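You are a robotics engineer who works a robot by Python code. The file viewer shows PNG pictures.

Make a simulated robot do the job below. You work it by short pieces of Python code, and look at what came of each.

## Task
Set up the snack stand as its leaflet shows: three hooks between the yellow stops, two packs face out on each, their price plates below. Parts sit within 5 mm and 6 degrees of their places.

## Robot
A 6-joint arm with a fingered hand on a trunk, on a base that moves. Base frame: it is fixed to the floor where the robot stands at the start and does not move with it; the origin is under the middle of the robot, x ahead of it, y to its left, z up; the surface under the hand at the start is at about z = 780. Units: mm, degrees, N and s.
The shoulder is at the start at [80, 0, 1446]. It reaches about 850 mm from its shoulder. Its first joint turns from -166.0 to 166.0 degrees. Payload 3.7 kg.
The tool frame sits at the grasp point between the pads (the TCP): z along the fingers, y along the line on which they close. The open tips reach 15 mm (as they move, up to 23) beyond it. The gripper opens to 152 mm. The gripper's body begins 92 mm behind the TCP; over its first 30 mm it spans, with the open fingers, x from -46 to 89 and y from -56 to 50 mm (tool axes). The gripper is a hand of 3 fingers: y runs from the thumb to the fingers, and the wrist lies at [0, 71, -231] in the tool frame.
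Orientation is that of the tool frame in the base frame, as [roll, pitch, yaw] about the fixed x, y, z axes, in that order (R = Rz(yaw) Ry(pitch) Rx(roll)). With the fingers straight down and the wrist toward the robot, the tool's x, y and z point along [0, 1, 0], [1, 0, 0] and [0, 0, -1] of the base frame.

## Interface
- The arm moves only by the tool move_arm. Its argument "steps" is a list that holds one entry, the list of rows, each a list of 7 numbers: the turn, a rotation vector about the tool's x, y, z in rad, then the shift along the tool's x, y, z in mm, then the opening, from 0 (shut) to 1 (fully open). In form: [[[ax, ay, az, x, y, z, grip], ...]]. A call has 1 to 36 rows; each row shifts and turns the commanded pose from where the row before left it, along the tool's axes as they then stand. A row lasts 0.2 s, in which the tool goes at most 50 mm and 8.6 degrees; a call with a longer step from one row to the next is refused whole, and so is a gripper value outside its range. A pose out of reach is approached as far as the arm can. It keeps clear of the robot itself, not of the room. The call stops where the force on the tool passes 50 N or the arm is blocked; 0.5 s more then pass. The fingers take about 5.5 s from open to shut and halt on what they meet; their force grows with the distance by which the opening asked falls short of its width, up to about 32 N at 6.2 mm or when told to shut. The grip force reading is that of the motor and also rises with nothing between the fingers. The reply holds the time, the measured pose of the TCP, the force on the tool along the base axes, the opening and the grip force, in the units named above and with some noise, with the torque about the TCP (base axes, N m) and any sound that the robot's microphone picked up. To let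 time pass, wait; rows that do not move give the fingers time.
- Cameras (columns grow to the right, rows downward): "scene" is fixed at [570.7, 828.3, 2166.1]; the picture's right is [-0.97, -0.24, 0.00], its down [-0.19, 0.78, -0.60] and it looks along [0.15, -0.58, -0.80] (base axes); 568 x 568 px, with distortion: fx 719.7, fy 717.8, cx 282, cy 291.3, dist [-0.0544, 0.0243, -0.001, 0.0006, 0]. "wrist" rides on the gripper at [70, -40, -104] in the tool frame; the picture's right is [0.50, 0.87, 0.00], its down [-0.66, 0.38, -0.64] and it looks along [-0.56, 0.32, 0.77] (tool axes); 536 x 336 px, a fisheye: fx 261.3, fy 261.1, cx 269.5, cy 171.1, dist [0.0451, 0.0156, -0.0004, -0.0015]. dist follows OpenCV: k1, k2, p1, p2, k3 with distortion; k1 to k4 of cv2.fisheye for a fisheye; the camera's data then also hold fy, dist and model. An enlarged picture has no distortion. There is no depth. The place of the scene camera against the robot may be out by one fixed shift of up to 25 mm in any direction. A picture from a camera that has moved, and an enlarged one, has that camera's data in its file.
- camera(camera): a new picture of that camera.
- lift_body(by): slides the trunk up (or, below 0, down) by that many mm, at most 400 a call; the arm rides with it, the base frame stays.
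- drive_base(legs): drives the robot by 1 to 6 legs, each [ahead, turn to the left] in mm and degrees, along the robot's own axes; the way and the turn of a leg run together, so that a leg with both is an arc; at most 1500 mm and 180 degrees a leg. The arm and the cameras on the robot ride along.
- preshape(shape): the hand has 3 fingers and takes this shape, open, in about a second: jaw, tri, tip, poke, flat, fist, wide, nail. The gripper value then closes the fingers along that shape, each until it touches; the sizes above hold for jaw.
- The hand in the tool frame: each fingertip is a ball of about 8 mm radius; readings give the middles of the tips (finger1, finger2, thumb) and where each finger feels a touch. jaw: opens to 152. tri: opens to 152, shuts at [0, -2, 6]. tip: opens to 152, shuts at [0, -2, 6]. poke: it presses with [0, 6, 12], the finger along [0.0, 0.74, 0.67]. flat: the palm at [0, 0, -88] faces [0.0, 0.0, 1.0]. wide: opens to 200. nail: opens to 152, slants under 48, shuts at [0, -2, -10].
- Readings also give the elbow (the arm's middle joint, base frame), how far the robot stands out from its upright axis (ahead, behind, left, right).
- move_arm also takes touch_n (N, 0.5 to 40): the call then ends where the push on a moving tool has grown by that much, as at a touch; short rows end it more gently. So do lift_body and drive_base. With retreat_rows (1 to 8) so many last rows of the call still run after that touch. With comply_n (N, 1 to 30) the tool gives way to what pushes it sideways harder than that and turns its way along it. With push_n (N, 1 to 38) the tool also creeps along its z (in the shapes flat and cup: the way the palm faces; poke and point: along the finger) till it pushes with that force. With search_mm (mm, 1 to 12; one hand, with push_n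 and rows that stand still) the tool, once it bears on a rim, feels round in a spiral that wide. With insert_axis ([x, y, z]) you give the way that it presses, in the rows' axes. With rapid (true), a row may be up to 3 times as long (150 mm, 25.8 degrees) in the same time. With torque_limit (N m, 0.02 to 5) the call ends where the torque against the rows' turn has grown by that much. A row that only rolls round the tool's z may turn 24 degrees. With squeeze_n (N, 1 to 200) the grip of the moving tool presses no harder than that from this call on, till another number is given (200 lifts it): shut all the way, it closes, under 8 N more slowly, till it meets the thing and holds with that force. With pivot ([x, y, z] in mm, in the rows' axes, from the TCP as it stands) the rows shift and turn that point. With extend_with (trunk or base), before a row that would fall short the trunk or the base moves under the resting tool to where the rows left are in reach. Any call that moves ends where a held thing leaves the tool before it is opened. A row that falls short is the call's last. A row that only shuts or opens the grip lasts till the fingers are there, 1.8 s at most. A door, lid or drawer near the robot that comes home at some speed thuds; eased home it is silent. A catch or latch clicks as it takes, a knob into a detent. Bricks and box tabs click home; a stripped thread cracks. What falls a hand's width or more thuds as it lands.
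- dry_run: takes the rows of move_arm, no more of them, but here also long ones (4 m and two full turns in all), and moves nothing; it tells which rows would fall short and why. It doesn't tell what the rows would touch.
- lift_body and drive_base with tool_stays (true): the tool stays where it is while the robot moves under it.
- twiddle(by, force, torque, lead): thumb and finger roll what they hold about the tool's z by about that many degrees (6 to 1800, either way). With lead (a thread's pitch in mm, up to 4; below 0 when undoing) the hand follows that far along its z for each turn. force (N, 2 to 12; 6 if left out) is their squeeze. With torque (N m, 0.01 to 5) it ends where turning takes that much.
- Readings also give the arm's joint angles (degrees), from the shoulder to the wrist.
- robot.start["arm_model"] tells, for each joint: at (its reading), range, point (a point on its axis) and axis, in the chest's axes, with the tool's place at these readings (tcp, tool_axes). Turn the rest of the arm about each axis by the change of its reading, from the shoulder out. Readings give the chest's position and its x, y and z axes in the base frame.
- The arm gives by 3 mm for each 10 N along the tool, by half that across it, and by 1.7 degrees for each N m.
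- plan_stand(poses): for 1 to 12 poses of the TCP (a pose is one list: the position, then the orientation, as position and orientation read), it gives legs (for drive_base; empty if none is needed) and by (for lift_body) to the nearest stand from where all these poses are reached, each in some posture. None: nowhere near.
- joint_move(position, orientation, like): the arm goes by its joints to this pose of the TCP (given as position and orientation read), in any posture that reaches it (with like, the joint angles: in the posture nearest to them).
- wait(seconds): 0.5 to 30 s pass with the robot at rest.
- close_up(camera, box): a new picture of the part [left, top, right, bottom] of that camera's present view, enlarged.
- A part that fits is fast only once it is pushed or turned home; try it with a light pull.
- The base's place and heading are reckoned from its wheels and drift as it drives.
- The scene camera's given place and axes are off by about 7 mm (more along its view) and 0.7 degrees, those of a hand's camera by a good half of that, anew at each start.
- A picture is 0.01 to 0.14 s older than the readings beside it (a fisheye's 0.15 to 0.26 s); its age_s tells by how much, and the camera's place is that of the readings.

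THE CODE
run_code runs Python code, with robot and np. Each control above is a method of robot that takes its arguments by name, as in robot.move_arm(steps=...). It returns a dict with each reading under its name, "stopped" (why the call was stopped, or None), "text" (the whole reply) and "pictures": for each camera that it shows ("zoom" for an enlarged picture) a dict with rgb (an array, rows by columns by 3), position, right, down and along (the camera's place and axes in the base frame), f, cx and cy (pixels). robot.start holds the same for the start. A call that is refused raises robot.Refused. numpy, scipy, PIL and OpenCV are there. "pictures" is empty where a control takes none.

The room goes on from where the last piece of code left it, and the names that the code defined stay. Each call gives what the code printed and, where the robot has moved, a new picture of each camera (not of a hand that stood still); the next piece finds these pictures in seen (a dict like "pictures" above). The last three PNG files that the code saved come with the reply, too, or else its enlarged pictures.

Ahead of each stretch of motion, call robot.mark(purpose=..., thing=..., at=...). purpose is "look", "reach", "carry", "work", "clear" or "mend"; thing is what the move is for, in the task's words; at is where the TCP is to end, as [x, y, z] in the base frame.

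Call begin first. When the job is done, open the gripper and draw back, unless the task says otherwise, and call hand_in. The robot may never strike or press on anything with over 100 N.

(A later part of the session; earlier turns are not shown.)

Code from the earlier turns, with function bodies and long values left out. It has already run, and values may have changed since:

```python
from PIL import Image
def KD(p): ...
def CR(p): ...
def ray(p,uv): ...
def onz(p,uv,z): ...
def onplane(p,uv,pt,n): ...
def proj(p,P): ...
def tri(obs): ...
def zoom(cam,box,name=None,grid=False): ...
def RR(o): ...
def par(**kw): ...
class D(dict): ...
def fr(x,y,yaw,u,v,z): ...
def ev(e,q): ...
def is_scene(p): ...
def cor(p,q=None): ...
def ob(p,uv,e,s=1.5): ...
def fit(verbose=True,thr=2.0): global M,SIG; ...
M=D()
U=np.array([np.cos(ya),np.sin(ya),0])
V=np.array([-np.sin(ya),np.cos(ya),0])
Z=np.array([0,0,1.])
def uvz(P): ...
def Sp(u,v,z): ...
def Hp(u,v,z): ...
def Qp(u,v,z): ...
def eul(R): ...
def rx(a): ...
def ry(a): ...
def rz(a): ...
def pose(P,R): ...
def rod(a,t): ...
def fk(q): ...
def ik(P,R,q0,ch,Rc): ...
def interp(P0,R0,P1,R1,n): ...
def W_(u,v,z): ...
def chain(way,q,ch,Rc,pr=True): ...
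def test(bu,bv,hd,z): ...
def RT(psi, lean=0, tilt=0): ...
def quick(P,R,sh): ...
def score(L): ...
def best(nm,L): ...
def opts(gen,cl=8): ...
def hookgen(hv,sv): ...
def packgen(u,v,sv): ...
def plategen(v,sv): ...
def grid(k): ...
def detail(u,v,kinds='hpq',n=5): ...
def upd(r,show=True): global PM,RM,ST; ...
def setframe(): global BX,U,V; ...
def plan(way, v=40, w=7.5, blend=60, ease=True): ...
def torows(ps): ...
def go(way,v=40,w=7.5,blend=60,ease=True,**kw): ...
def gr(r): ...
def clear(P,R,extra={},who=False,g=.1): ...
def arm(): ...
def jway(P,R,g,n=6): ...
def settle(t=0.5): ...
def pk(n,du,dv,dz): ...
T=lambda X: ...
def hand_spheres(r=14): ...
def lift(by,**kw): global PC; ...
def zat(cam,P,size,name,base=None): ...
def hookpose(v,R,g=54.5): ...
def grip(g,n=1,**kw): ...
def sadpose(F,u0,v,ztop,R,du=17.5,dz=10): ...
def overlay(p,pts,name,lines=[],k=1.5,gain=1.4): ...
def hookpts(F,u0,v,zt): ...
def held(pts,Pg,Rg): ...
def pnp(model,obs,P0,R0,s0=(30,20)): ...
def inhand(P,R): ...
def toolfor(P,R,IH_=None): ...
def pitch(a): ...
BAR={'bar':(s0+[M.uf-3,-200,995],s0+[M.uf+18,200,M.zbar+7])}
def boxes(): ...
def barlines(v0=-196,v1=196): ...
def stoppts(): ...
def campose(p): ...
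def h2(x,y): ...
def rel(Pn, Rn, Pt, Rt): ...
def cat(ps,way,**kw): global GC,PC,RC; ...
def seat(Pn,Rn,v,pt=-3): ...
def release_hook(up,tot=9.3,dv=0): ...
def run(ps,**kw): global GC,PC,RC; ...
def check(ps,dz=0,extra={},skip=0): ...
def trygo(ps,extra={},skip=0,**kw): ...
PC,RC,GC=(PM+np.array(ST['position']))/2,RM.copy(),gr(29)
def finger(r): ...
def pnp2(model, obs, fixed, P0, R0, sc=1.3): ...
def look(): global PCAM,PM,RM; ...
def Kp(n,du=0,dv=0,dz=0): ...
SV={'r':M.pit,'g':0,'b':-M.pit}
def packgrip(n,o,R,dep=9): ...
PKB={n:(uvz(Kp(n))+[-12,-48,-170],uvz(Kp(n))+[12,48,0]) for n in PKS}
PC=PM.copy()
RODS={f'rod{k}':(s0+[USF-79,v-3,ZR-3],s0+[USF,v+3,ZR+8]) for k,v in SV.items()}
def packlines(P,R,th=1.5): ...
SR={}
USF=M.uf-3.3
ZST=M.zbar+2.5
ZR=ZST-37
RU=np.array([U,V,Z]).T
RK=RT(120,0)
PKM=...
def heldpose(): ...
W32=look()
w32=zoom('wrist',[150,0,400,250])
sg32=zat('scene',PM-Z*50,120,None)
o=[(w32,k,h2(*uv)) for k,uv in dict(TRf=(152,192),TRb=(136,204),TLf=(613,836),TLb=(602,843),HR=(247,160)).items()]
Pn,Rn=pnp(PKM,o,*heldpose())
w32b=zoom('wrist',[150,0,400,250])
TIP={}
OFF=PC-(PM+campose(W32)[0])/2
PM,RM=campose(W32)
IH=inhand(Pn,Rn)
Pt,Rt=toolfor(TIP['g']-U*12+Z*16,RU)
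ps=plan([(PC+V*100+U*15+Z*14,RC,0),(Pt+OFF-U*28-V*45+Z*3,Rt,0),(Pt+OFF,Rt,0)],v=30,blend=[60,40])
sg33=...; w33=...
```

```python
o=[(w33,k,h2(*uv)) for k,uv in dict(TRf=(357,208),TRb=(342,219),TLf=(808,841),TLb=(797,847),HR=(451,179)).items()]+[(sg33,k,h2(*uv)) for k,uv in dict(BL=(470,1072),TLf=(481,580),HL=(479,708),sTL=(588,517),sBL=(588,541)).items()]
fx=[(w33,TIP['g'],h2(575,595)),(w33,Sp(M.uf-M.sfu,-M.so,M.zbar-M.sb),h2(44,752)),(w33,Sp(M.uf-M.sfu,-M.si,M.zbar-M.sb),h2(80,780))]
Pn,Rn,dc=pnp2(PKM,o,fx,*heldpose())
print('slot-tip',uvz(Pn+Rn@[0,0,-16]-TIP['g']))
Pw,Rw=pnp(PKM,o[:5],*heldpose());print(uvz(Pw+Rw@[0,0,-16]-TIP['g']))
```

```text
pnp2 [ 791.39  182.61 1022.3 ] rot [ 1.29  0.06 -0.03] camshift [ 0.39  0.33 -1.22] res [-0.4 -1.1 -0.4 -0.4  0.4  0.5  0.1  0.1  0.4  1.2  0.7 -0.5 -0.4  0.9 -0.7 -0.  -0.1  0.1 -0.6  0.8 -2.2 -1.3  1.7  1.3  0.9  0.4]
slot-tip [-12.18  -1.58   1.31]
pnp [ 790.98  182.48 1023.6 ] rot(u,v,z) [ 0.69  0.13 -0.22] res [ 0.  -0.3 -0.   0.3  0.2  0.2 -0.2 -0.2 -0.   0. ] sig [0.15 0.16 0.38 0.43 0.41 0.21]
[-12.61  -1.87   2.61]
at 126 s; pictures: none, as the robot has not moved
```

```python
PM=PM+dc;SL=np.array([0,0,-16.])
REF=(PC.copy(),RC.copy(),PM.copy(),Pn+Rn@SL,Rn.copy())
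def slotpose(k,u,z,tilt=0,v=0,g=0):
    pc,rc,pm,s,rn=REF;dR=pitch(-tilt)@rn.T
    return pc+(TIP[k]+U*u+Z*z+V*v+dR@(pm-s)-pm),dR@rc,g
ps=[slotpose('g',u,z) for u,z in[(-9,0.3),(-5.5,-0.1),(-2.5,-0.2),(0,-0.3),(2.5,-0.9),(5,-2),(7.5,-3.2)]]
run(ps,touch_n=2.5)
W34=look();w34=zoom('wrist',[160,40,340,220]);overlay(w34,[TIP['g']],'a.png',packlines(*heldpose(),1),k=2)
```

```text
stopped: None | t 128.2 uvz [ 813.24  213.91 1011.6 ] F [ 0.42 -0.47 -0.3 ] T [0.02 0.03 0.  ] w 1.4 gf 15.8
  tips [[8.9, 4.7, 5.8], [-5.3, 2.9, 5.0], [0.9, -7.0, 4.9]] q [5.2, 49.7, 0.0, 64.2, -43.7, -103.3, -116.4] chest [223.6, 1.2, 1358.6] {'touch': [[4.4, 1.4, 6.0], None, None], "joints allow a turn about the tool's z of": [30.0, -60.0]}
  err [-0.84  1.56  0.9 ] [-0.01  0.13 -0.11]
stopped: None | t 128.7 uvz [ 813.12  214.19 1011.6 ] F [ 0.43 -0.25 -0.5 ] T [0.   0.   0.04] w 1.4 gf 16.2
  tips [[8.9, 4.7, 5.8], [-5.3, 2.9, 5.0], [0.9, -7.0, 4.9]] q [5.2, 49.7, 0.0, 64.3, -43.7, -103.3, -116.5] chest [223.6, 1.3, 1358.6] {'mean force': [0.27, -0.27, -0.2], 'touch': [[4.1, 2.2, 5.9], None, None]}
  cam-read [-0.97 -0.31  0.83] off(cam) [-1.94  1.52  1.73] off(read) [-0.96  1.84  0.9 ] [ 0.09  0.2  -0.12]
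at 129 s; pictures: scene, wrist, a.png
```

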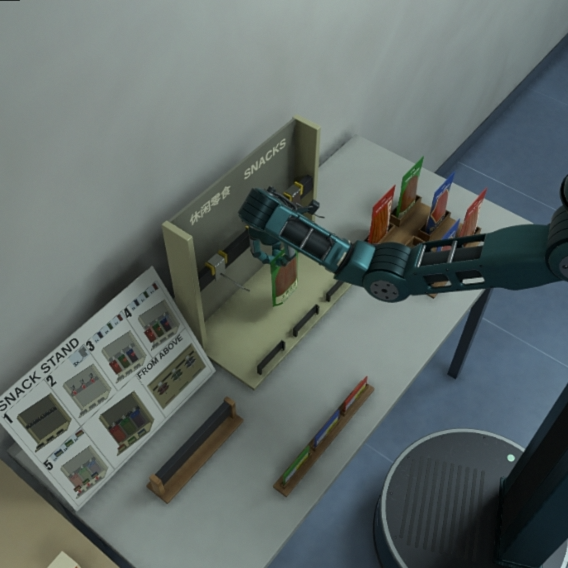

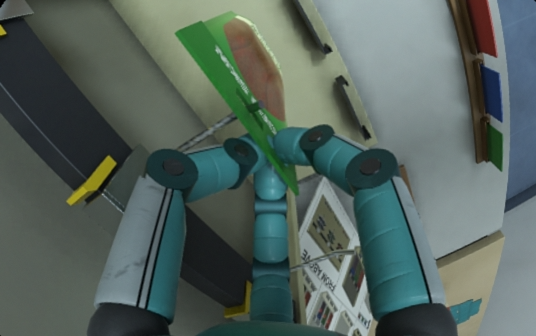

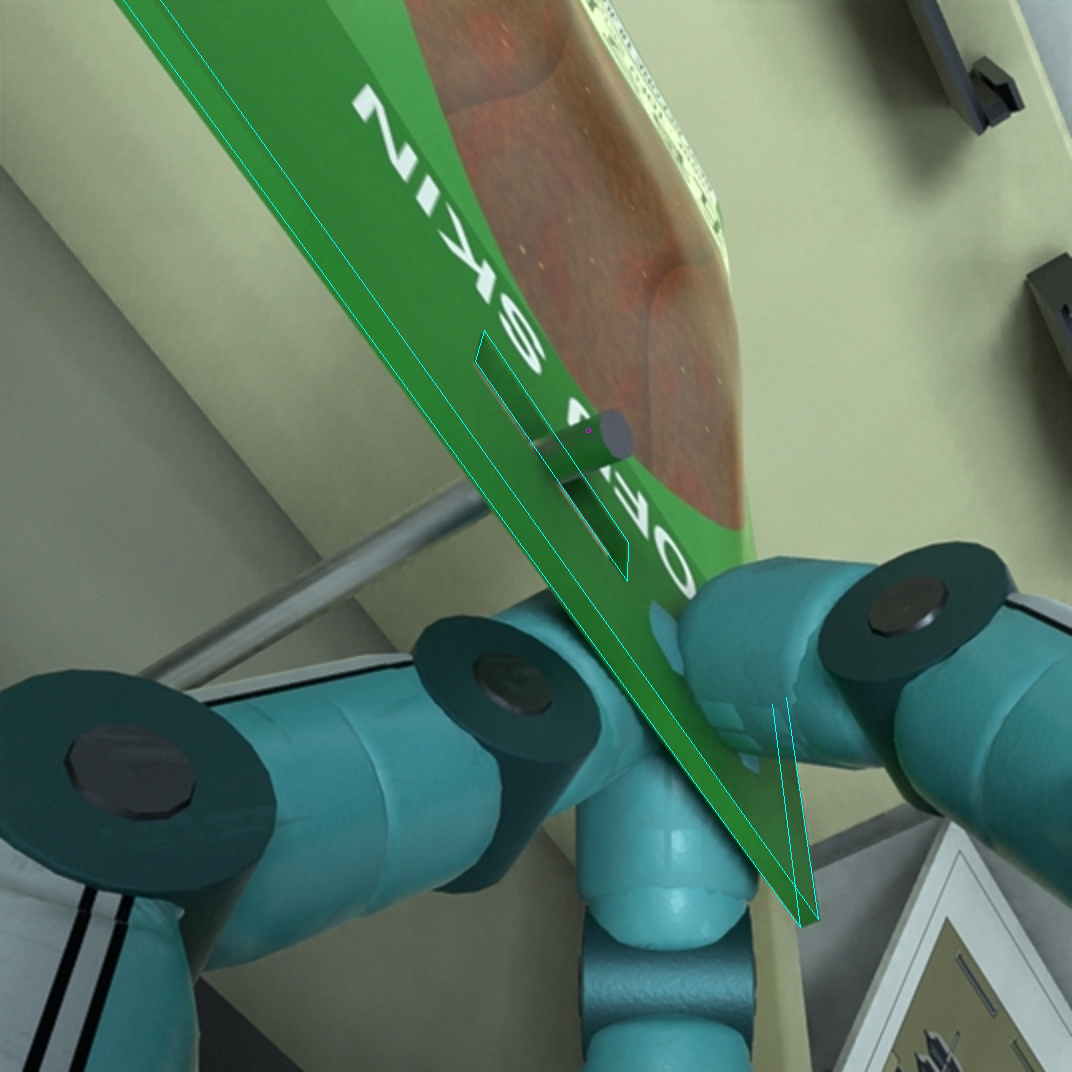

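```python
s0=uvz(Sp(0,0,0))
SAD={f'sad{k}':(s0+[USF,v-23,ZST-48],s0+[USF+22,v+23,ZST+4]) for k,v in SV.items()}
ps=[slotpose('g',u,z,t,-0.5) for u,z,t in[(10.5,-4.2,0),(14,-5.5,0.5),(18.5,-5.8,1.5),(23,-5.7,2.5),(27.5,-5.6,3.5),(32,-5.5,4.5),(36,-5.4,5.5),(40,-5.3,6.5),(43,-5.3,7.3),(45.5,-5.3,8)]]
print(clear(*ps[-1][:2],SAD,True,0),clear(*ps[-1][:2],SAD,True,gr(15)))
run(ps,touch_n=2.5)
W35=look();w35=zoom('wrist',[110,0,360,250],'a.png');sg35=zat('scene',TIP['g']-Z*30+U*40,110,'b.png')
```

```text
(5.2, 'sadg', 17) (3.6, 'sadg', 16)
stopped: None | t 131.2 uvz [ 849.58  211.71 1010.5 ] F [-0.32 -0.03 -0.2 ] T [ 0.02 -0.02 -0.03] w 1.4 gf 16.0
  tips [[8.9, 4.7, 5.8], [-5.3, 2.9, 5.0], [0.9, -7.0, 4.9]] q [5.5, 50.2, 0.0, 61.3, -45.0, -95.2, -110.2] chest [223.3, 1.4, 1358.6] {'touch': [[4.0, 1.7, 5.8], None, None], "joints allow a turn about the tool's z of": [40.0, -60.0]}
  err [-0.9  -0.14  1.59] [ 0.01  0.03 -0.21]
stopped: None | t 131.7 uvz [ 849.54  211.81 1010.3 ] F [ 0.42 -1.23  1.3 ] T [0.02 0.02 0.03] w 1.4 gf 16.3
  tips [[8.9, 4.7, 5.8], [-5.3, 2.9, 5.0], [0.9, -7.0, 4.9]] q [5.4, 50.2, 0.0, 61.3, -45.0, -95.2, -110.2] chest [223.4, 1.4, 1358.6] {'mean force': [0.0, 0.12, -0.03], 'touch': [[3.8, 2.0, 6.4], None, None]}
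  cam-read [ 1.37 -0.67  1.18] off(cam) [ 0.43 -0.72  2.57] off(read) [-0.94 -0.05  1.39] [ 0.12 -0.01 -0.37]
at 132 s; pictures: scene, wrist, a.png, b.png
```

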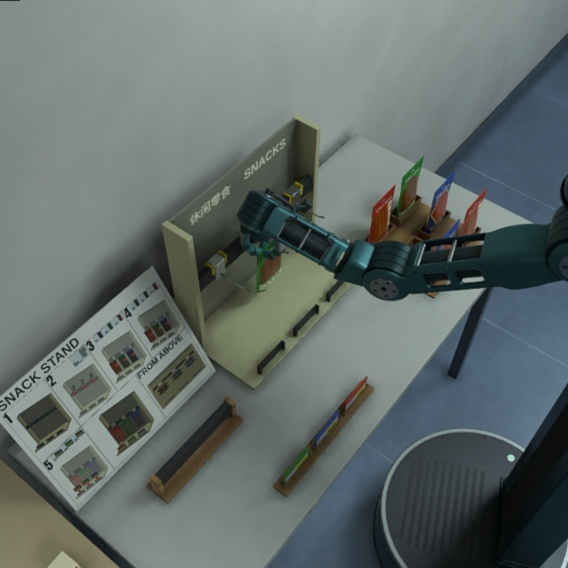

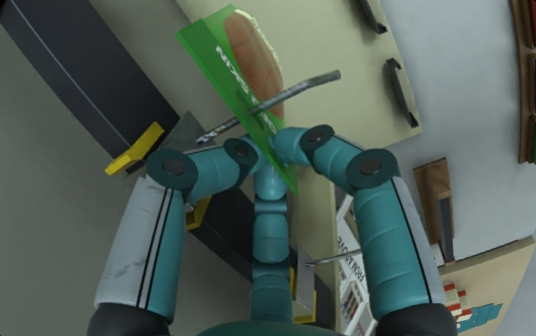

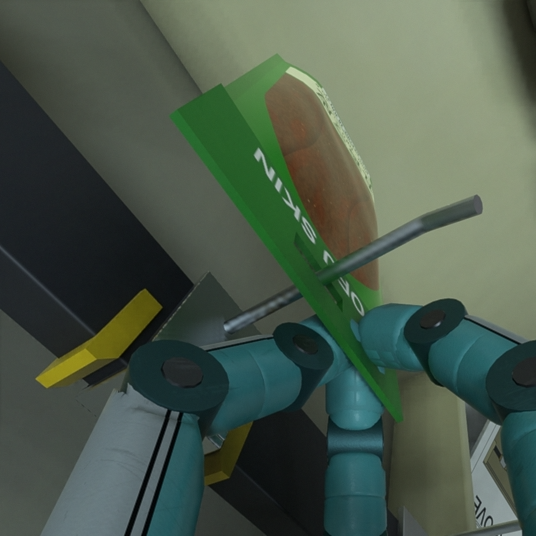

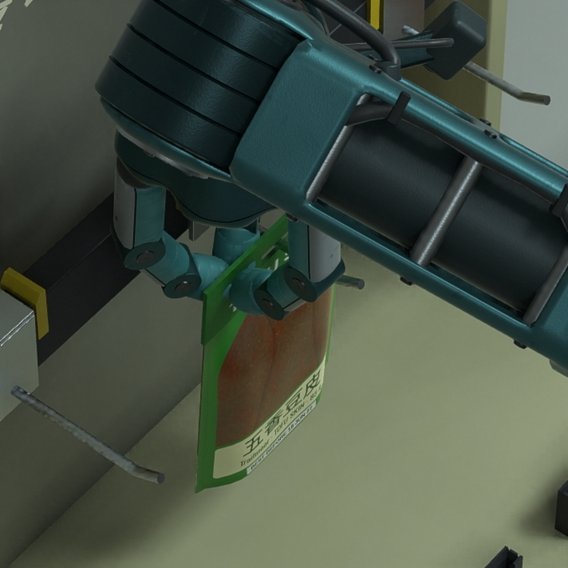

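```python
robot.mark(purpose='clear',thing='green pack',at=list(PC+Z*32-U*4))
run([(PC+U*1.5,RC,0),(PC+U*2.5,RC,0),(PC+U*2.5,RC,gr(17))])
Pk=packgrip('r1',-25,RK,9.5)
robot.mark(purpose='reach',thing='red pack',at=list(Pk))
ps=plan([(PC+Z*34-U*2,RC,gr(17)),(W_(795,60,1040),RT(122,0,3),gr(21)),(Pk+Z*35,RK,gr(21))],v=36,blend=[8,120])
if trygo(ps,{**BAR,**PKB,**RODS}):
    W36=look();w36=zoom('wrist',[150,0,400,250]);overlay(w36,[],'a.png',packlines(Kp('r1'),RU,1),k=2);sg36=zat('scene',TIP['g']-Z*40+U*40,110,None);overlay(sg36,[TIP['g']],'b.png',packlines(Sp(USF-30,0,ZR+14),RU,1),k=2)
```

```text
stopped: None | t 133.1 uvz [ 850.42  212.29 1010.9 ] F [ 0.04 -0.09  0.8 ] T [0.   0.02 0.02] w 18.2 gf 0.1
  tips [[15.4, 9.0, 6.7], [-13.9, 9.3, 5.2], [0.5, -16.8, 6.5]] q [5.5, 50.5, 0.0, 60.7, -45.0, -94.9, -109.9] chest [223.5, 1.5, 1358.6] {"joints allow a turn about the tool's z of": [40.0, -60.0]}
  err [-2.56  0.44  1.99] [ 0.01  0.03 -0.21]
rows 14 ikerr 0.0 margin (13.7, 4) minelbow 62 clear (1.0, 'bar', 9, 0) elbowz 1115 qend [  50.   42.   75.  -21.  -82. -150.]
every row is in reach
at 133 s; pictures: scene, wrist
```

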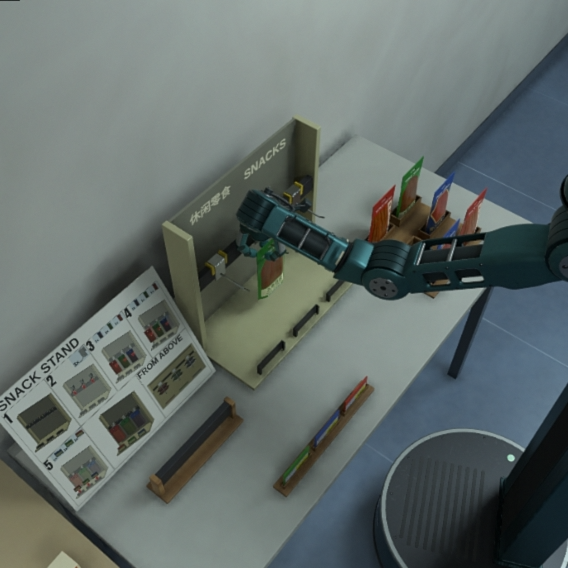

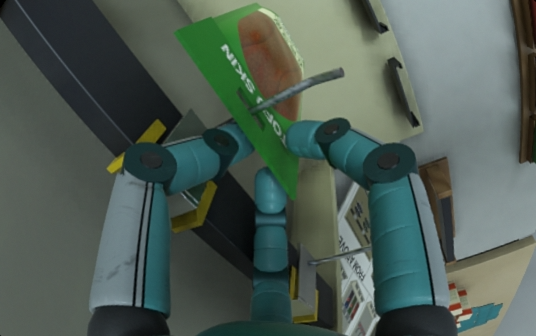

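```python
CLMIN=0
if trygo(ps,{**BAR,**PKB,**RODS}):
    W36=look();w36=zoom('wrist',[150,0,400,250]);overlay(w36,[],'a.png',packlines(Kp('r1'),RU,1),k=2);sg36=zat('scene',TIP['g']-Z*40+U*40,110,None);overlay(sg36,[TIP['g']],'b.png',packlines(Sp(USF-30,0,ZR+14),RU,1),k=2)
```

```text
rows 14 ikerr 0.0 margin (13.7, 4) minelbow 62 clear (1.0, 'bar', 9, 0) elbowz 1115 qend [  50.   42.   75.  -21.  -82. -150.]
every row is in reach
stopped: None | t 136.3 uvz [ 763.91 -162.33  984.6 ] F [0.28 0.12 0.1 ] T [-0.01 -0.   -0.03] w 25.5 gf 0.0
  tips [[18.9, 11.0, 6.4], [-17.8, 11.2, 6.2], [0.1, -21.0, 6.1]] q [49.9, 42.0, 0.0, 74.9, -21.1, -82.8, -150.4] chest [223.5, 1.1, 1358.6] {"joints allow a turn about the tool's z of": [70.0, -20.0]}
  err [-0.56  1.62  0.73] [0.02 0.36 0.11]
stopped: None | t 136.8 uvz [ 763.83 -162.14  984.8 ] F [0.37 0.16 0.3 ] T [-0.01 -0.    0.  ] w 25.5 gf 0.0
  tips [[18.9, 11.0, 6.4], [-17.8, 11.2, 6.2], [0.1, -21.0, 6.1]] q [49.8, 41.9, 0.0, 75.1, -21.2, -82.8, -150.4] chest [223.5, 1.2, 1358.6] {'mean force': [0.11, 0.04, -0.08]}
  cam-read [-0.4  -0.55  0.55] off(cam) [-1.03  1.25  1.48] off(read) [-0.63  1.8   0.93] [-0.09  0.34  0.1 ]
at 137 s; pictures: scene, wrist, a.png, b.png
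```

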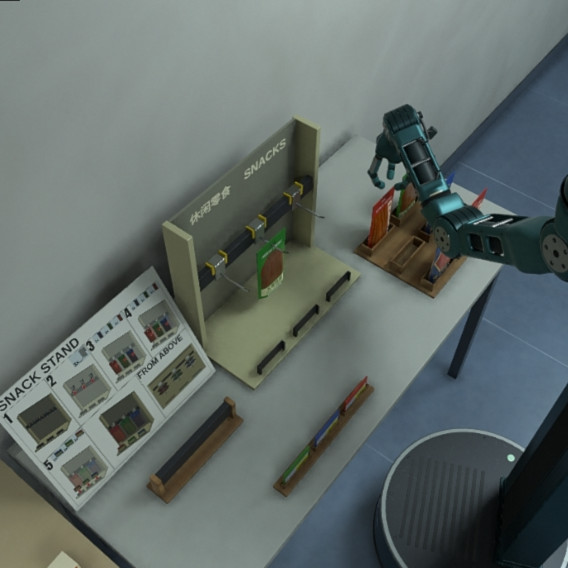

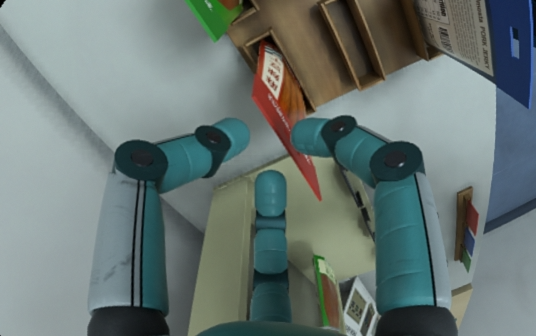

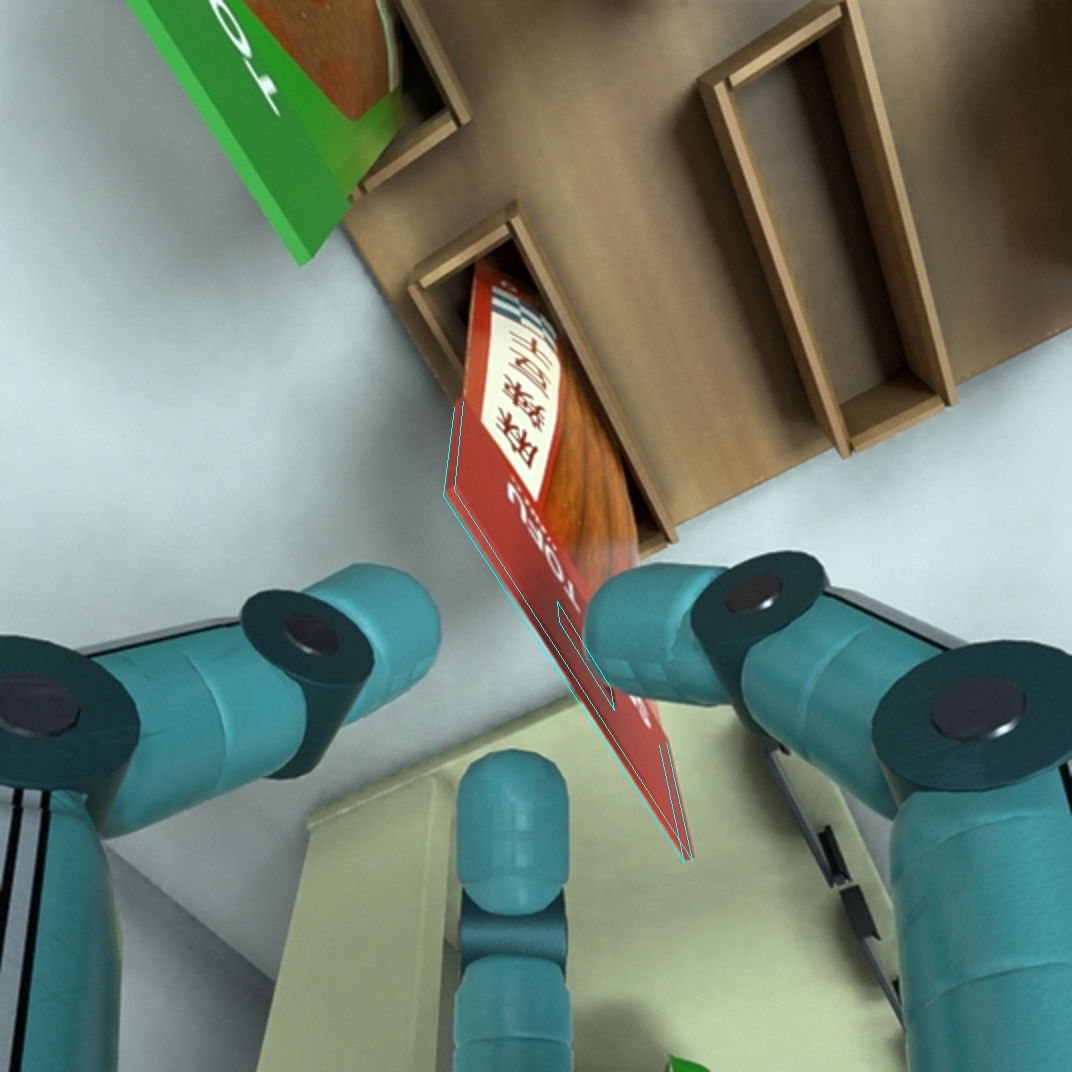

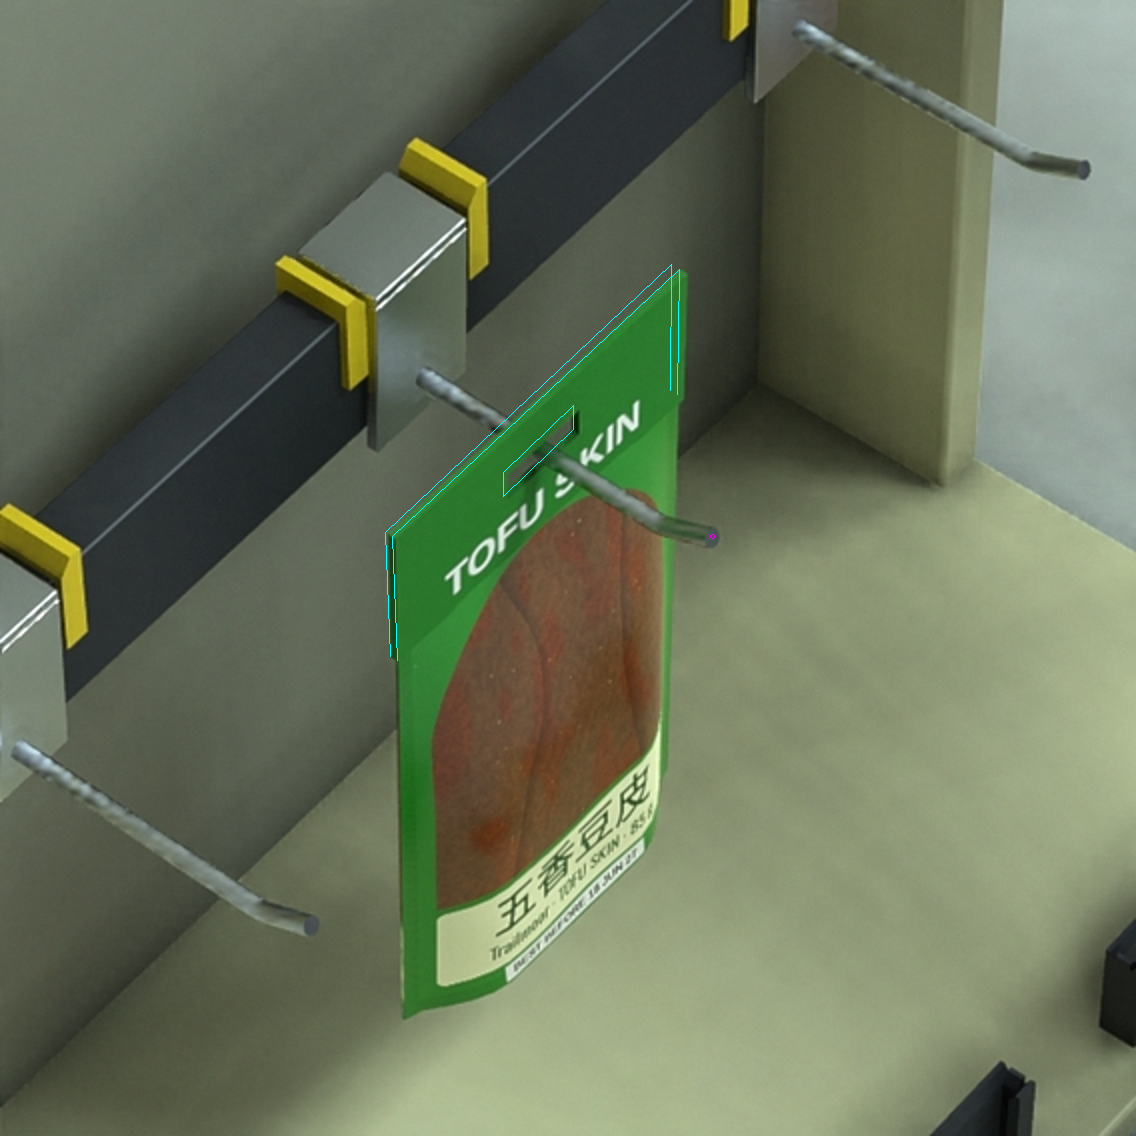

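```python
def pickpack(n,Pk,R,name,at):
    global IH
    OFF=PC-(PM+np.array(ST['position']))/2
    ps=plan([(Pk+OFF,R,GC)],v=14);r=run(ps)
    r=run([(PC,RC,0)]*3,squeeze_n=17)
    settle();IH=inhand(Kp(n),RU)
    robot.mark(purpose='carry',thing=name,at=list(at))
    run(plan([(PC+Z*48,RC,0)],v=13))
pickpack('r1',Pk,RK,'red pack',Sp(USF-30,M.pit-25,ZR+11))
W37=look();w37=zoom('wrist',[190,30,440,280]);overlay(w37,[],'a.png',packlines(*heldpose(),1),k=2);sg37=zat('scene',PM-Z*50,120,None);overlay(sg37,[],'b.png',packlines(*heldpose(),1),k=2)
```

```text
stopped: None | t 138.3 uvz [ 763.14 -164.08  948.6 ] F [1.01 0.44 0.6 ] T [0.   0.02 0.03] w 25.5 gf 0.0
  tips [[18.9, 11.0, 6.4], [-17.8, 11.2, 6.2], [0.1, -21.0, 6.1]] q [50.0, 40.2, 0.0, 70.1, -21.6, -76.6, -148.1] chest [223.4, 1.3, 1358.6] {"joints allow a turn about the tool's z of": [60.0, -20.0]}
  err [-2.16  1.39  0.94] [-0.11  0.4   0.01]
stopped: None | t 140.2 uvz [ 763.19 -163.94  948.3 ] F [ 0.21 -1.   -0.3 ] T [0.   0.02 0.03] w 0.0 gf 17.4
  tips [[7.3, 5.2, 5.7], [-5.9, 3.2, 6.4], [-0.4, -7.3, 4.7]] q [50.0, 40.2, 0.0, 70.1, -21.6, -76.5, -148.1] chest [223.5, 1.2, 1358.6] {'mean force': [0.12, -0.06, -0.01], 'touch': [[3.4, 1.8, 6.1], None, [0.4, -1.6, 5.0]], "joints allow a turn about the tool's z of": [60.0, -20.0]}
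  err [-2.11  1.52  0.64] [-0.11  0.4   0.01]
stopped: None | t 140.7 uvz [ 763.19 -163.94  948.3 ] F [-0.19  0.68  0.3 ] T [-0.01  0.01 -0.04] w 0.0 gf 17.7
  tips [[7.3, 5.2, 5.7], [-5.9, 3.2, 6.4], [-0.4, -7.3, 4.7]] q [50.0, 40.2, 0.0, 70.1, -21.6, -76.5, -148.1] chest [223.5, 1.2, 1358.6] {'mean force': [-0.15, 0.23, -0.1], 'touch': [[4.0, 1.3, 5.8], None, [0.6, -2.3, 4.9]]}
stopped: None | t 142.2 uvz [ 763.89 -164.3   995.9 ] F [-0.17 -0.62 -0.6 ] T [-0.01  0.01 -0.02] w 0.0 gf 16.5
  tips [[7.3, 5.2, 5.7], [-5.9, 3.2, 6.4], [-0.4, -7.3, 4.7]] q [50.0, 42.9, 0.0, 75.7, -21.1, -84.1, -151.0] chest [223.6, 1.1, 1358.6] {'touch': [[3.9, 2.3, 6.2], None, [1.1, -1.6, 5.6]], "joints allow a turn about the tool's z of": [80.0, -20.0]}
  err [-1.41  1.17  0.24] [-0.1   0.17  0.01]
stopped: None | t 142.7 uvz [ 763.85 -164.21  995.7 ] F [-0.33 -0.25 -0.9 ] T [-0.04 -0.01  0.02] w 0.0 gf 16.4
  tips [[7.3, 5.2, 5.7], [-5.9, 3.2, 6.4], [-0.4, -7.3, 4.7]] q [50.0, 42.9, 0.0, 75.6, -21.1, -84.1, -151.0] chest [223.6, 1.1, 1358.6] {'mean force': [0.09, 0.35, -0.59], 'touch': [[4.8, 2.3, 6.0], None, [1.1, -1.9, 4.7]]}
  cam-read [ 0.52 -0.97  1.39] off(cam) [-0.94  0.29  1.44] off(read) [-1.45  1.26  0.04] [-0.08  0.45  0.06]
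at 143 s; pictures: scene, wrist, a.png, b.png
```

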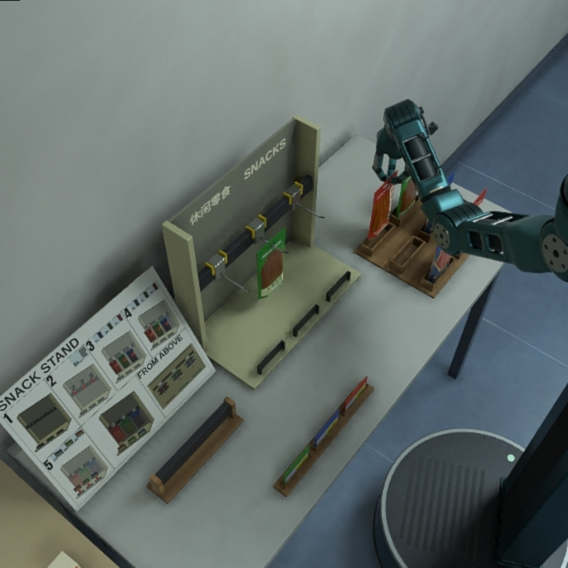

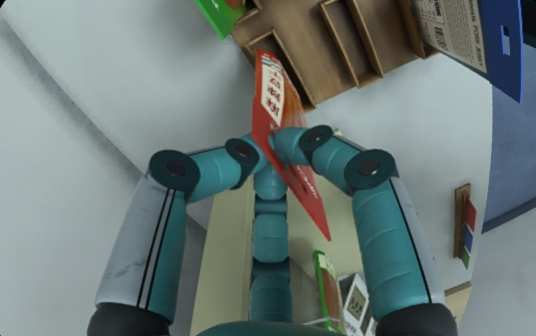

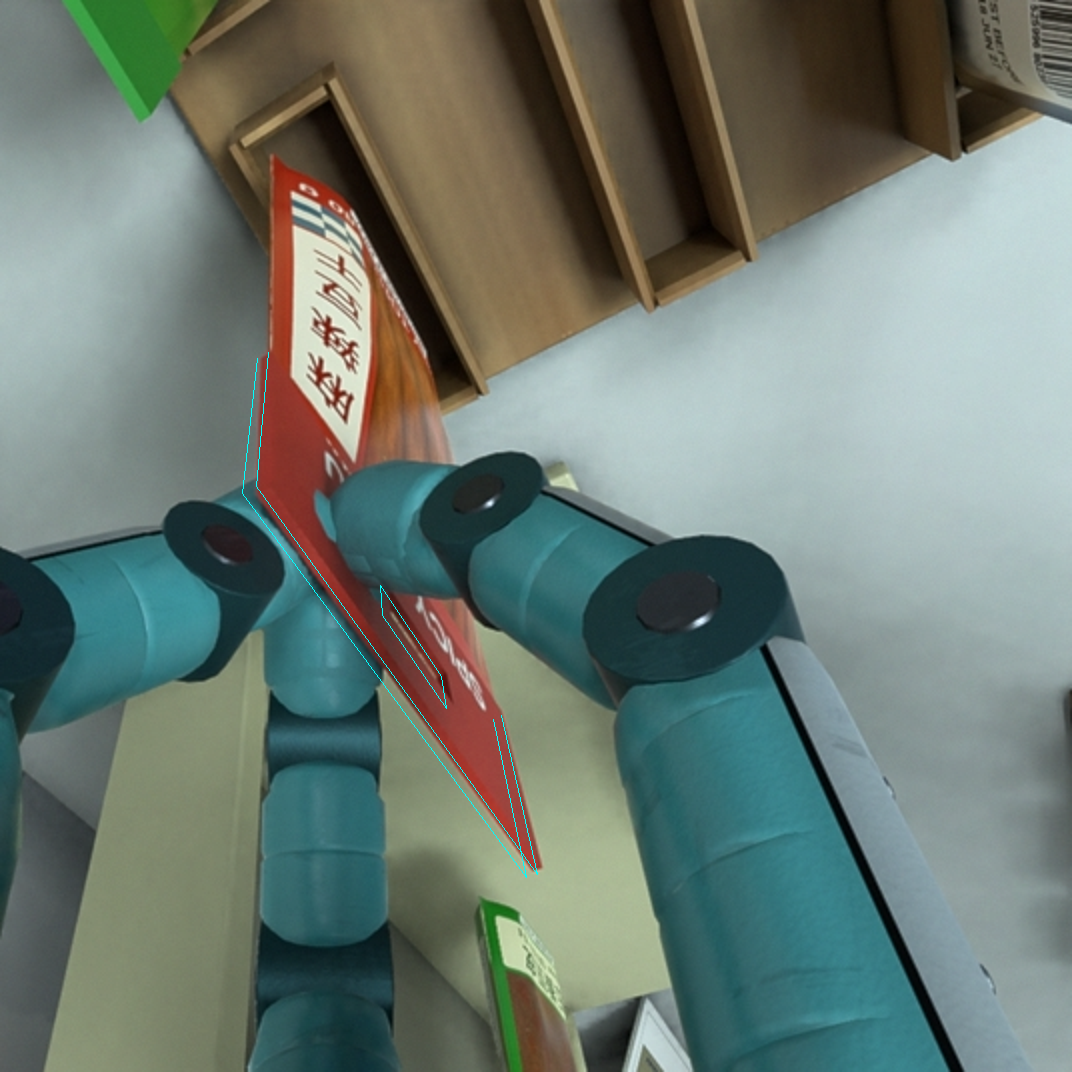

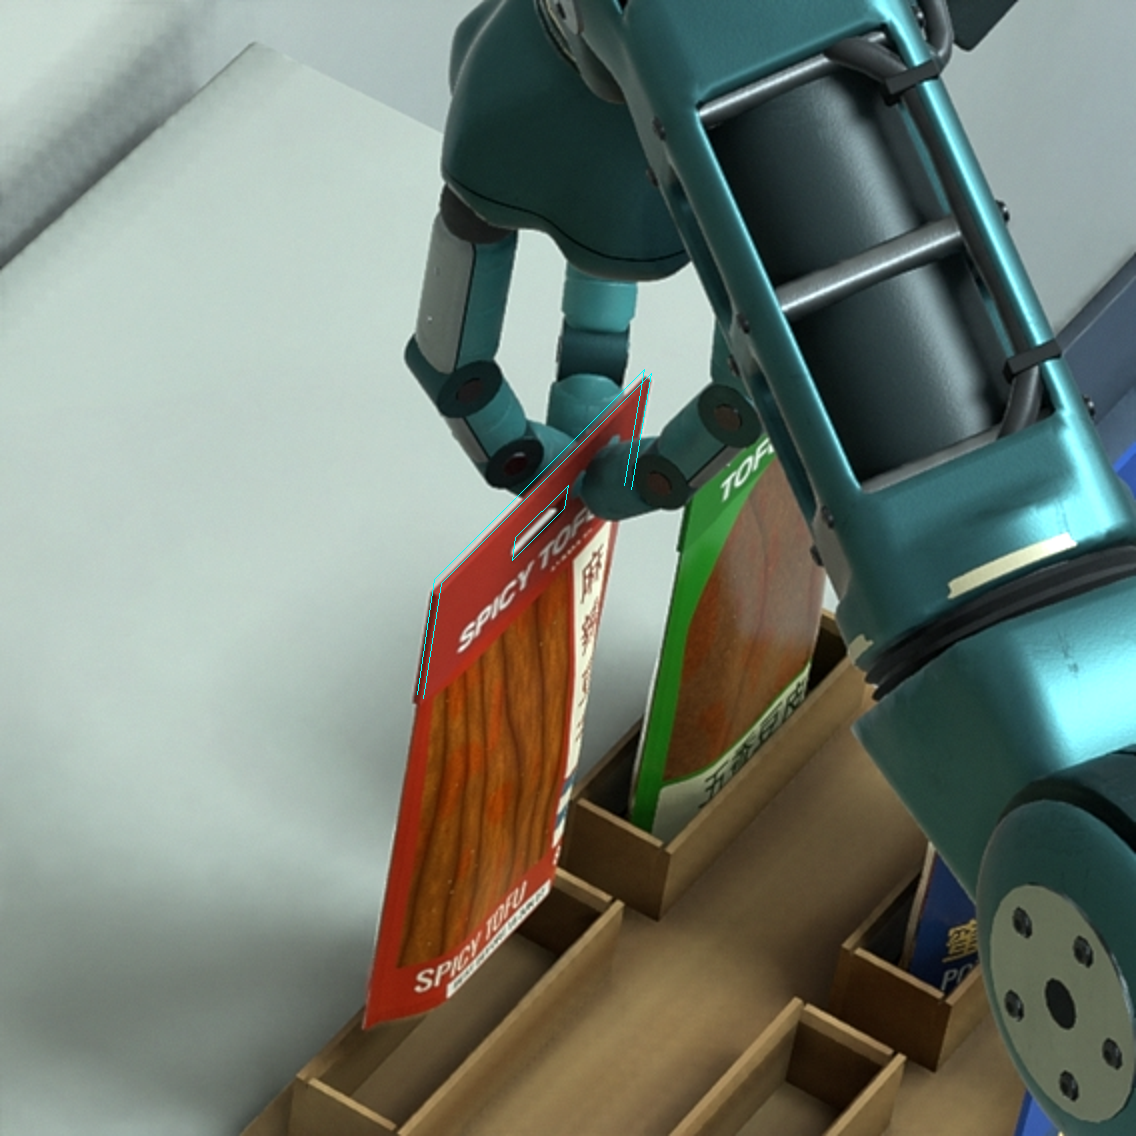

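```python
px37=dict(TRf=(263,484),TRb=(251,491),TLf=(543,866),TLb=(533,871),HR=(271,351),HL=(503,714),BR=(273,153))
o=[(w37,k,h2(*uv)) for k,uv in px37.items()]
Pn,Rn=pnp(PKM,o,*heldpose());IH=inhand(Pn,Rn)
OFF=PC-(PM+np.array(ST['position']))/2
Pt,Rt=toolfor(TIP['r']-U*12+Z*15.5,RU)
ps=plan([(PC+V*110+U*2+Z*22,RC,0),(Pt+OFF-U*24-V*45+Z*4,Rt,0),(Pt+OFF,Rt,0)],v=32,blend=[60,40])
if trygo(ps,{**BAR,**RODS}):
    W38=look();w38=zoom('wrist',[190,30,440,280]);overlay(w38,[TIP['r']],'a.png',packlines(*heldpose(),1),k=2);sg38=zat('scene',TIP['r']-Z*40,110,None);overlay(sg38,[TIP['r']],'b.png',packlines(*heldpose(),1),k=2)
```

```text
pnp [ 761.72 -140.24 1001.3 ] rot(u,v,z) [-1.2  -0.99 -0.02] res [ 0.9  0.4  0.   0.4  0.   1.  -0.1  0.2 -1.3 -1.2 -0.2 -1.8  0.7  0.9] sig [0.26 0.22 0.41 0.16 0.17 0.17]
rows 17 ikerr 0.0 margin (4.2, 13) minelbow 65 clear (0.8, 'rodr', 8, 16) elbowz 1108 qend [  -1.   50.   65.  -40. -107. -111.]
every row is in reach
stopped: None | t 146.5 uvz [ 795.25  290.77 1015.6 ] F [ 0.62 -0.93 -1.  ] T [-0.03  0.03  0.01] w 0.0 gf 17.0
  tips [[7.3, 5.2, 5.7], [-5.9, 3.2, 6.4], [-0.4, -7.3, 4.7]] q [-1.2, 50.7, 0.0, 64.1, -40.1, -106.9, -110.3] chest [223.7, 1.5, 1358.6] {'touch': [[3.9, 1.7, 6.5], None, [0.5, -1.7, 5.2]], "joints allow a turn about the tool's z of": [20.0, -70.0]}
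  err [-0.18  1.74  1.28] [-0.02  0.24 -0.19]
stopped: None | t 147.0 uvz [ 795.19  290.41 1015.6 ] F [ 0.12 -1.04 -0.3 ] T [ 0.01  0.03 -0.02] w 0.0 gf 17.1
  tips [[7.3, 5.2, 5.7], [-5.9, 3.2, 6.4], [-0.4, -7.3, 4.7]] q [-1.2, 50.6, 0.0, 64.3, -40.1, -106.9, -110.4] chest [223.7, 1.4, 1358.6] {'mean force': [-0.49, 0.27, -0.82], 'touch': [[4.8, 1.3, 6.0], None, [1.5, -2.7, 6.2]]}
  cam-read [ 0.89 -0.39  0.67] off(cam) [0.64 0.99 1.95] off(read) [-0.25  1.38  1.28] [ 0.13  0.14 -0.15]
at 147 s; pictures: scene, wrist, a.png, b.png
```

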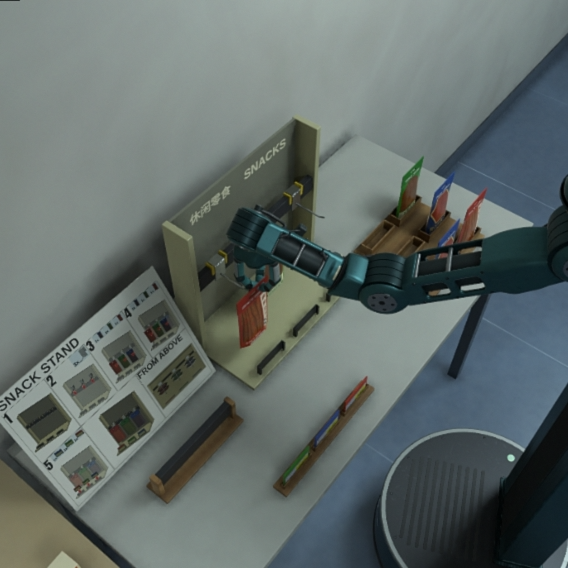

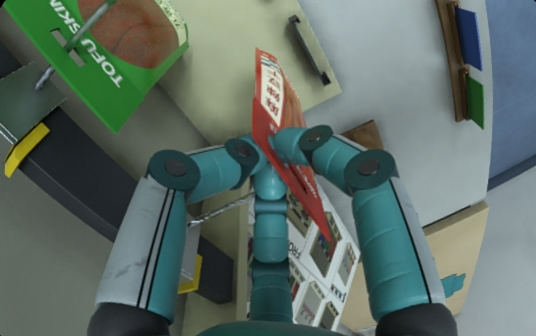

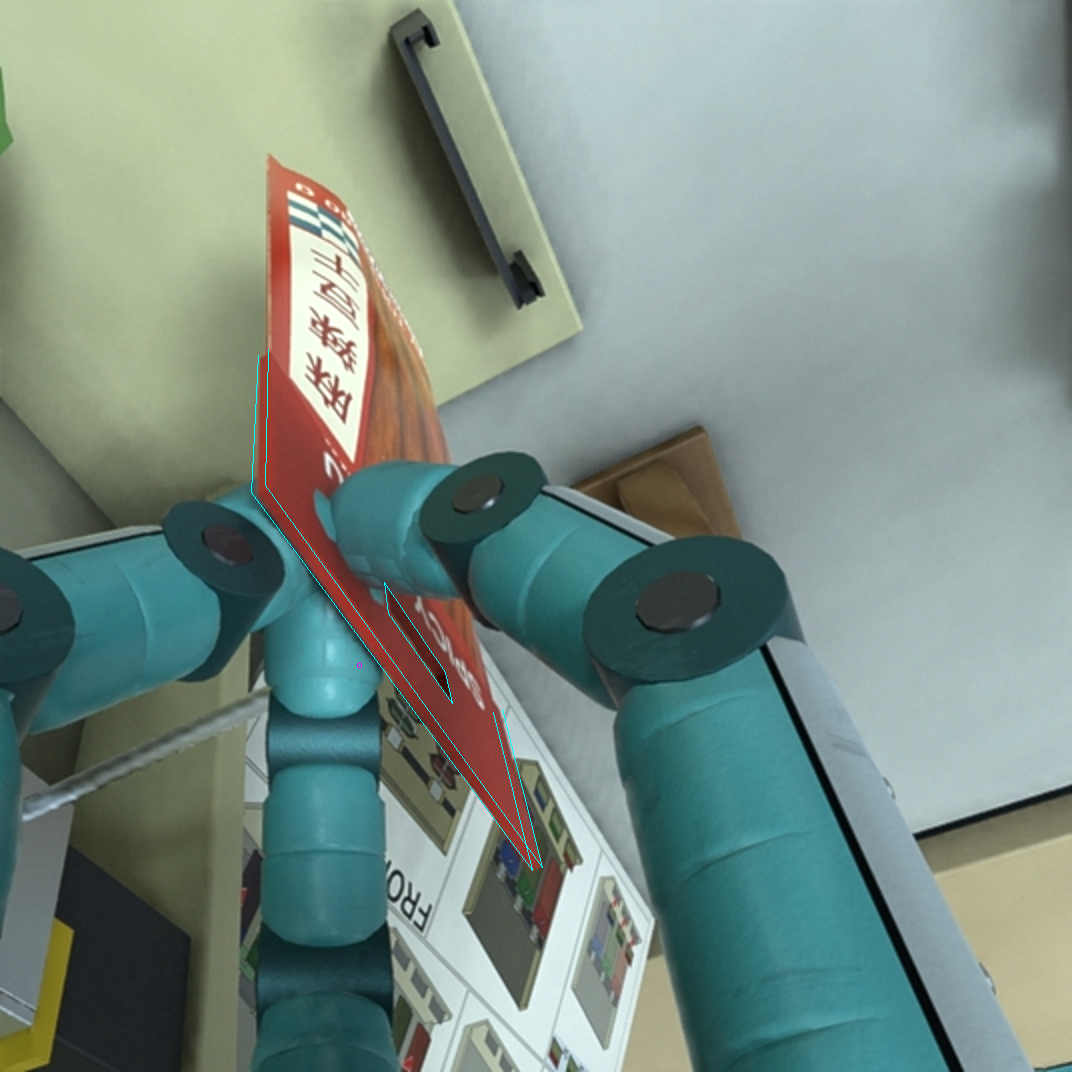

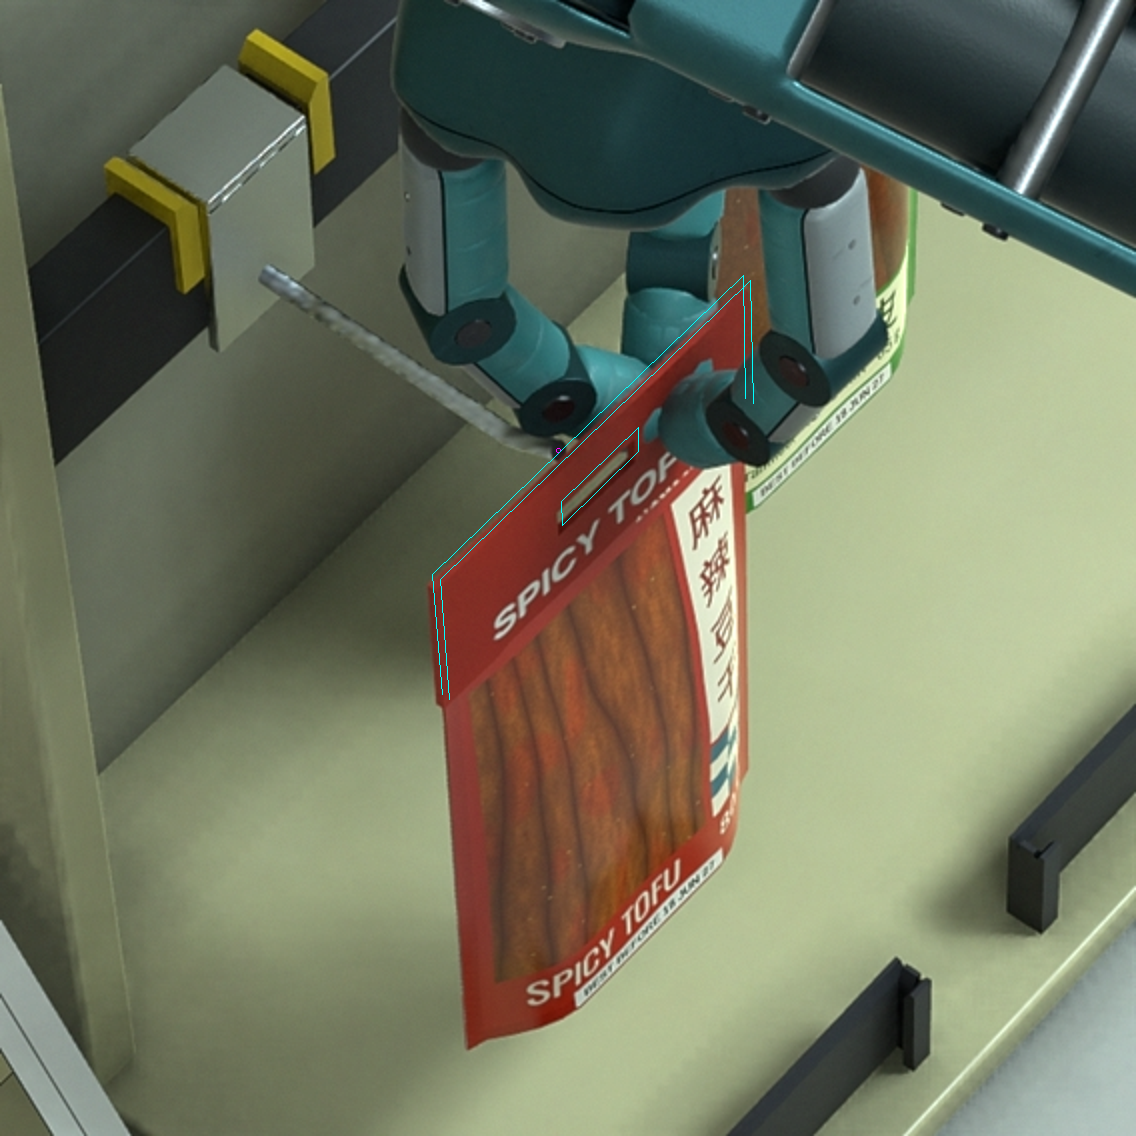

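```python
px=dict(px37,BR=(270,153),HR=(270,351))
o=[(w38,k,h2(*uv)) for k,uv in px.items()]+[(sg38,k,h2(*uv)) for k,uv in dict(BL=(468,1050),TLf=(436,590),HL=(444,708),sTL=(558,510),sBL=(559,534),TRf=(748,288),sTR=(635,436)).items()]
fx=[(w38,Sp(M.uf-M.sfu,M.pit+M.so,M.zbar-M.sb),h2(74,930)),(w38,Sp(M.uf,M.W-M.tw,M.zbar-M.bh),h2(191,937))]
Pn,Rn,dc=pnp2(PKM,o,fx,*heldpose());print('slot-tip',uvz(Pn+Rn@SL-TIP['r']))
PM=PM+dc;REF=(PC.copy(),RC.copy(),PM.copy(),Pn+Rn@SL,Rn.copy())
TH1=[(-8,0.5),(-5,0.4),(-2.5,0.3),(0,0.2),(2.5,-0.4),(5,-1.4),(7.5,-2.5)]
TH2=[(10.5,-3.7,0),(14,-5,0.5),(18.5,-5.3,1.5),(23,-5.2,2.5),(27.5,-5.1,3.5),(32,-5,4.5),(36,-4.9,5.5),(40,-4.8,6.5),(43.5,-4.9,7.3),(46,-5.1,8),(47,-5.3,8)]
run([slotpose('r',u,z) for u,z in TH1],touch_n=2.5)
W39=look();w39=zoom('wrist',[230,110,370,250],'a.png');sg39=zat('scene',TIP['r'],95,'b.png')
```

```text
pnp2 [ 793.76  315.87 1019.08] rot [ 0.19 -0.21 -0.16] camshift [ 0.23  1.07 -2.05] res [ 0.9  0.   0.1  0.1  0.1  1.   0.   0.2 -1.4 -1.  -0.7 -1.6  0.8  2.1  1.5 -0.9  0.2 -0.7  0.3 -0.2 -0.4  0.4 -0.4  0.5 -0.2  0.7 -0.3  0.1 -0.6 -0.3  0.8 -0.4]
slot-tip [-9.84  1.28 -1.25]
stopped: None | t 148.8 uvz [ 813.72  289.36 1014.  ] F [ 0.33 -0.51 -1.4 ] T [-0.02 -0.05  0.01] w 0.0 gf 16.9
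  tips [[7.3, 5.2, 5.7], [-5.9, 3.2, 6.4], [-0.4, -7.3, 4.7]] q [-0.2, 54.1, 0.0, 56.7, -39.2, -103.1, -108.3] chest [223.8, 1.5, 1358.6] {'touch': [[3.8, 2.3, 5.6], None, [0.2, -2.3, 5.7]], "joints allow a turn about the tool's z of": [30.0, -70.0]}
  err [0.83 1.57 0.85] [ 0.26  0.08 -0.35]
stopped: None | t 149.3 uvz [ 813.63  289.32 1014.  ] F [-0.71 -0.63 -0.6 ] T [-0.06 -0.02 -0.05] w 0.0 gf 17.0
  tips [[7.3, 5.2, 5.7], [-5.9, 3.2, 6.4], [-0.4, -7.3, 4.7]] q [-0.2, 54.0, 0.0, 56.8, -39.2, -103.1, -108.3] chest [223.7, 1.5, 1358.6] {'mean force': [-0.45, 0.26, -0.72], 'touch': [[3.6, 2.4, 6.1], None, [0.7, -1.5, 6.3]]}
  cam-read [-0.21 -1.41  0.3 ] off(cam) [0.52 0.12 1.16] off(read) [0.74 1.53 0.85] [ 0.31  0.03 -0.36]
at 149 s; pictures: scene, wrist, a.png, b.png
```

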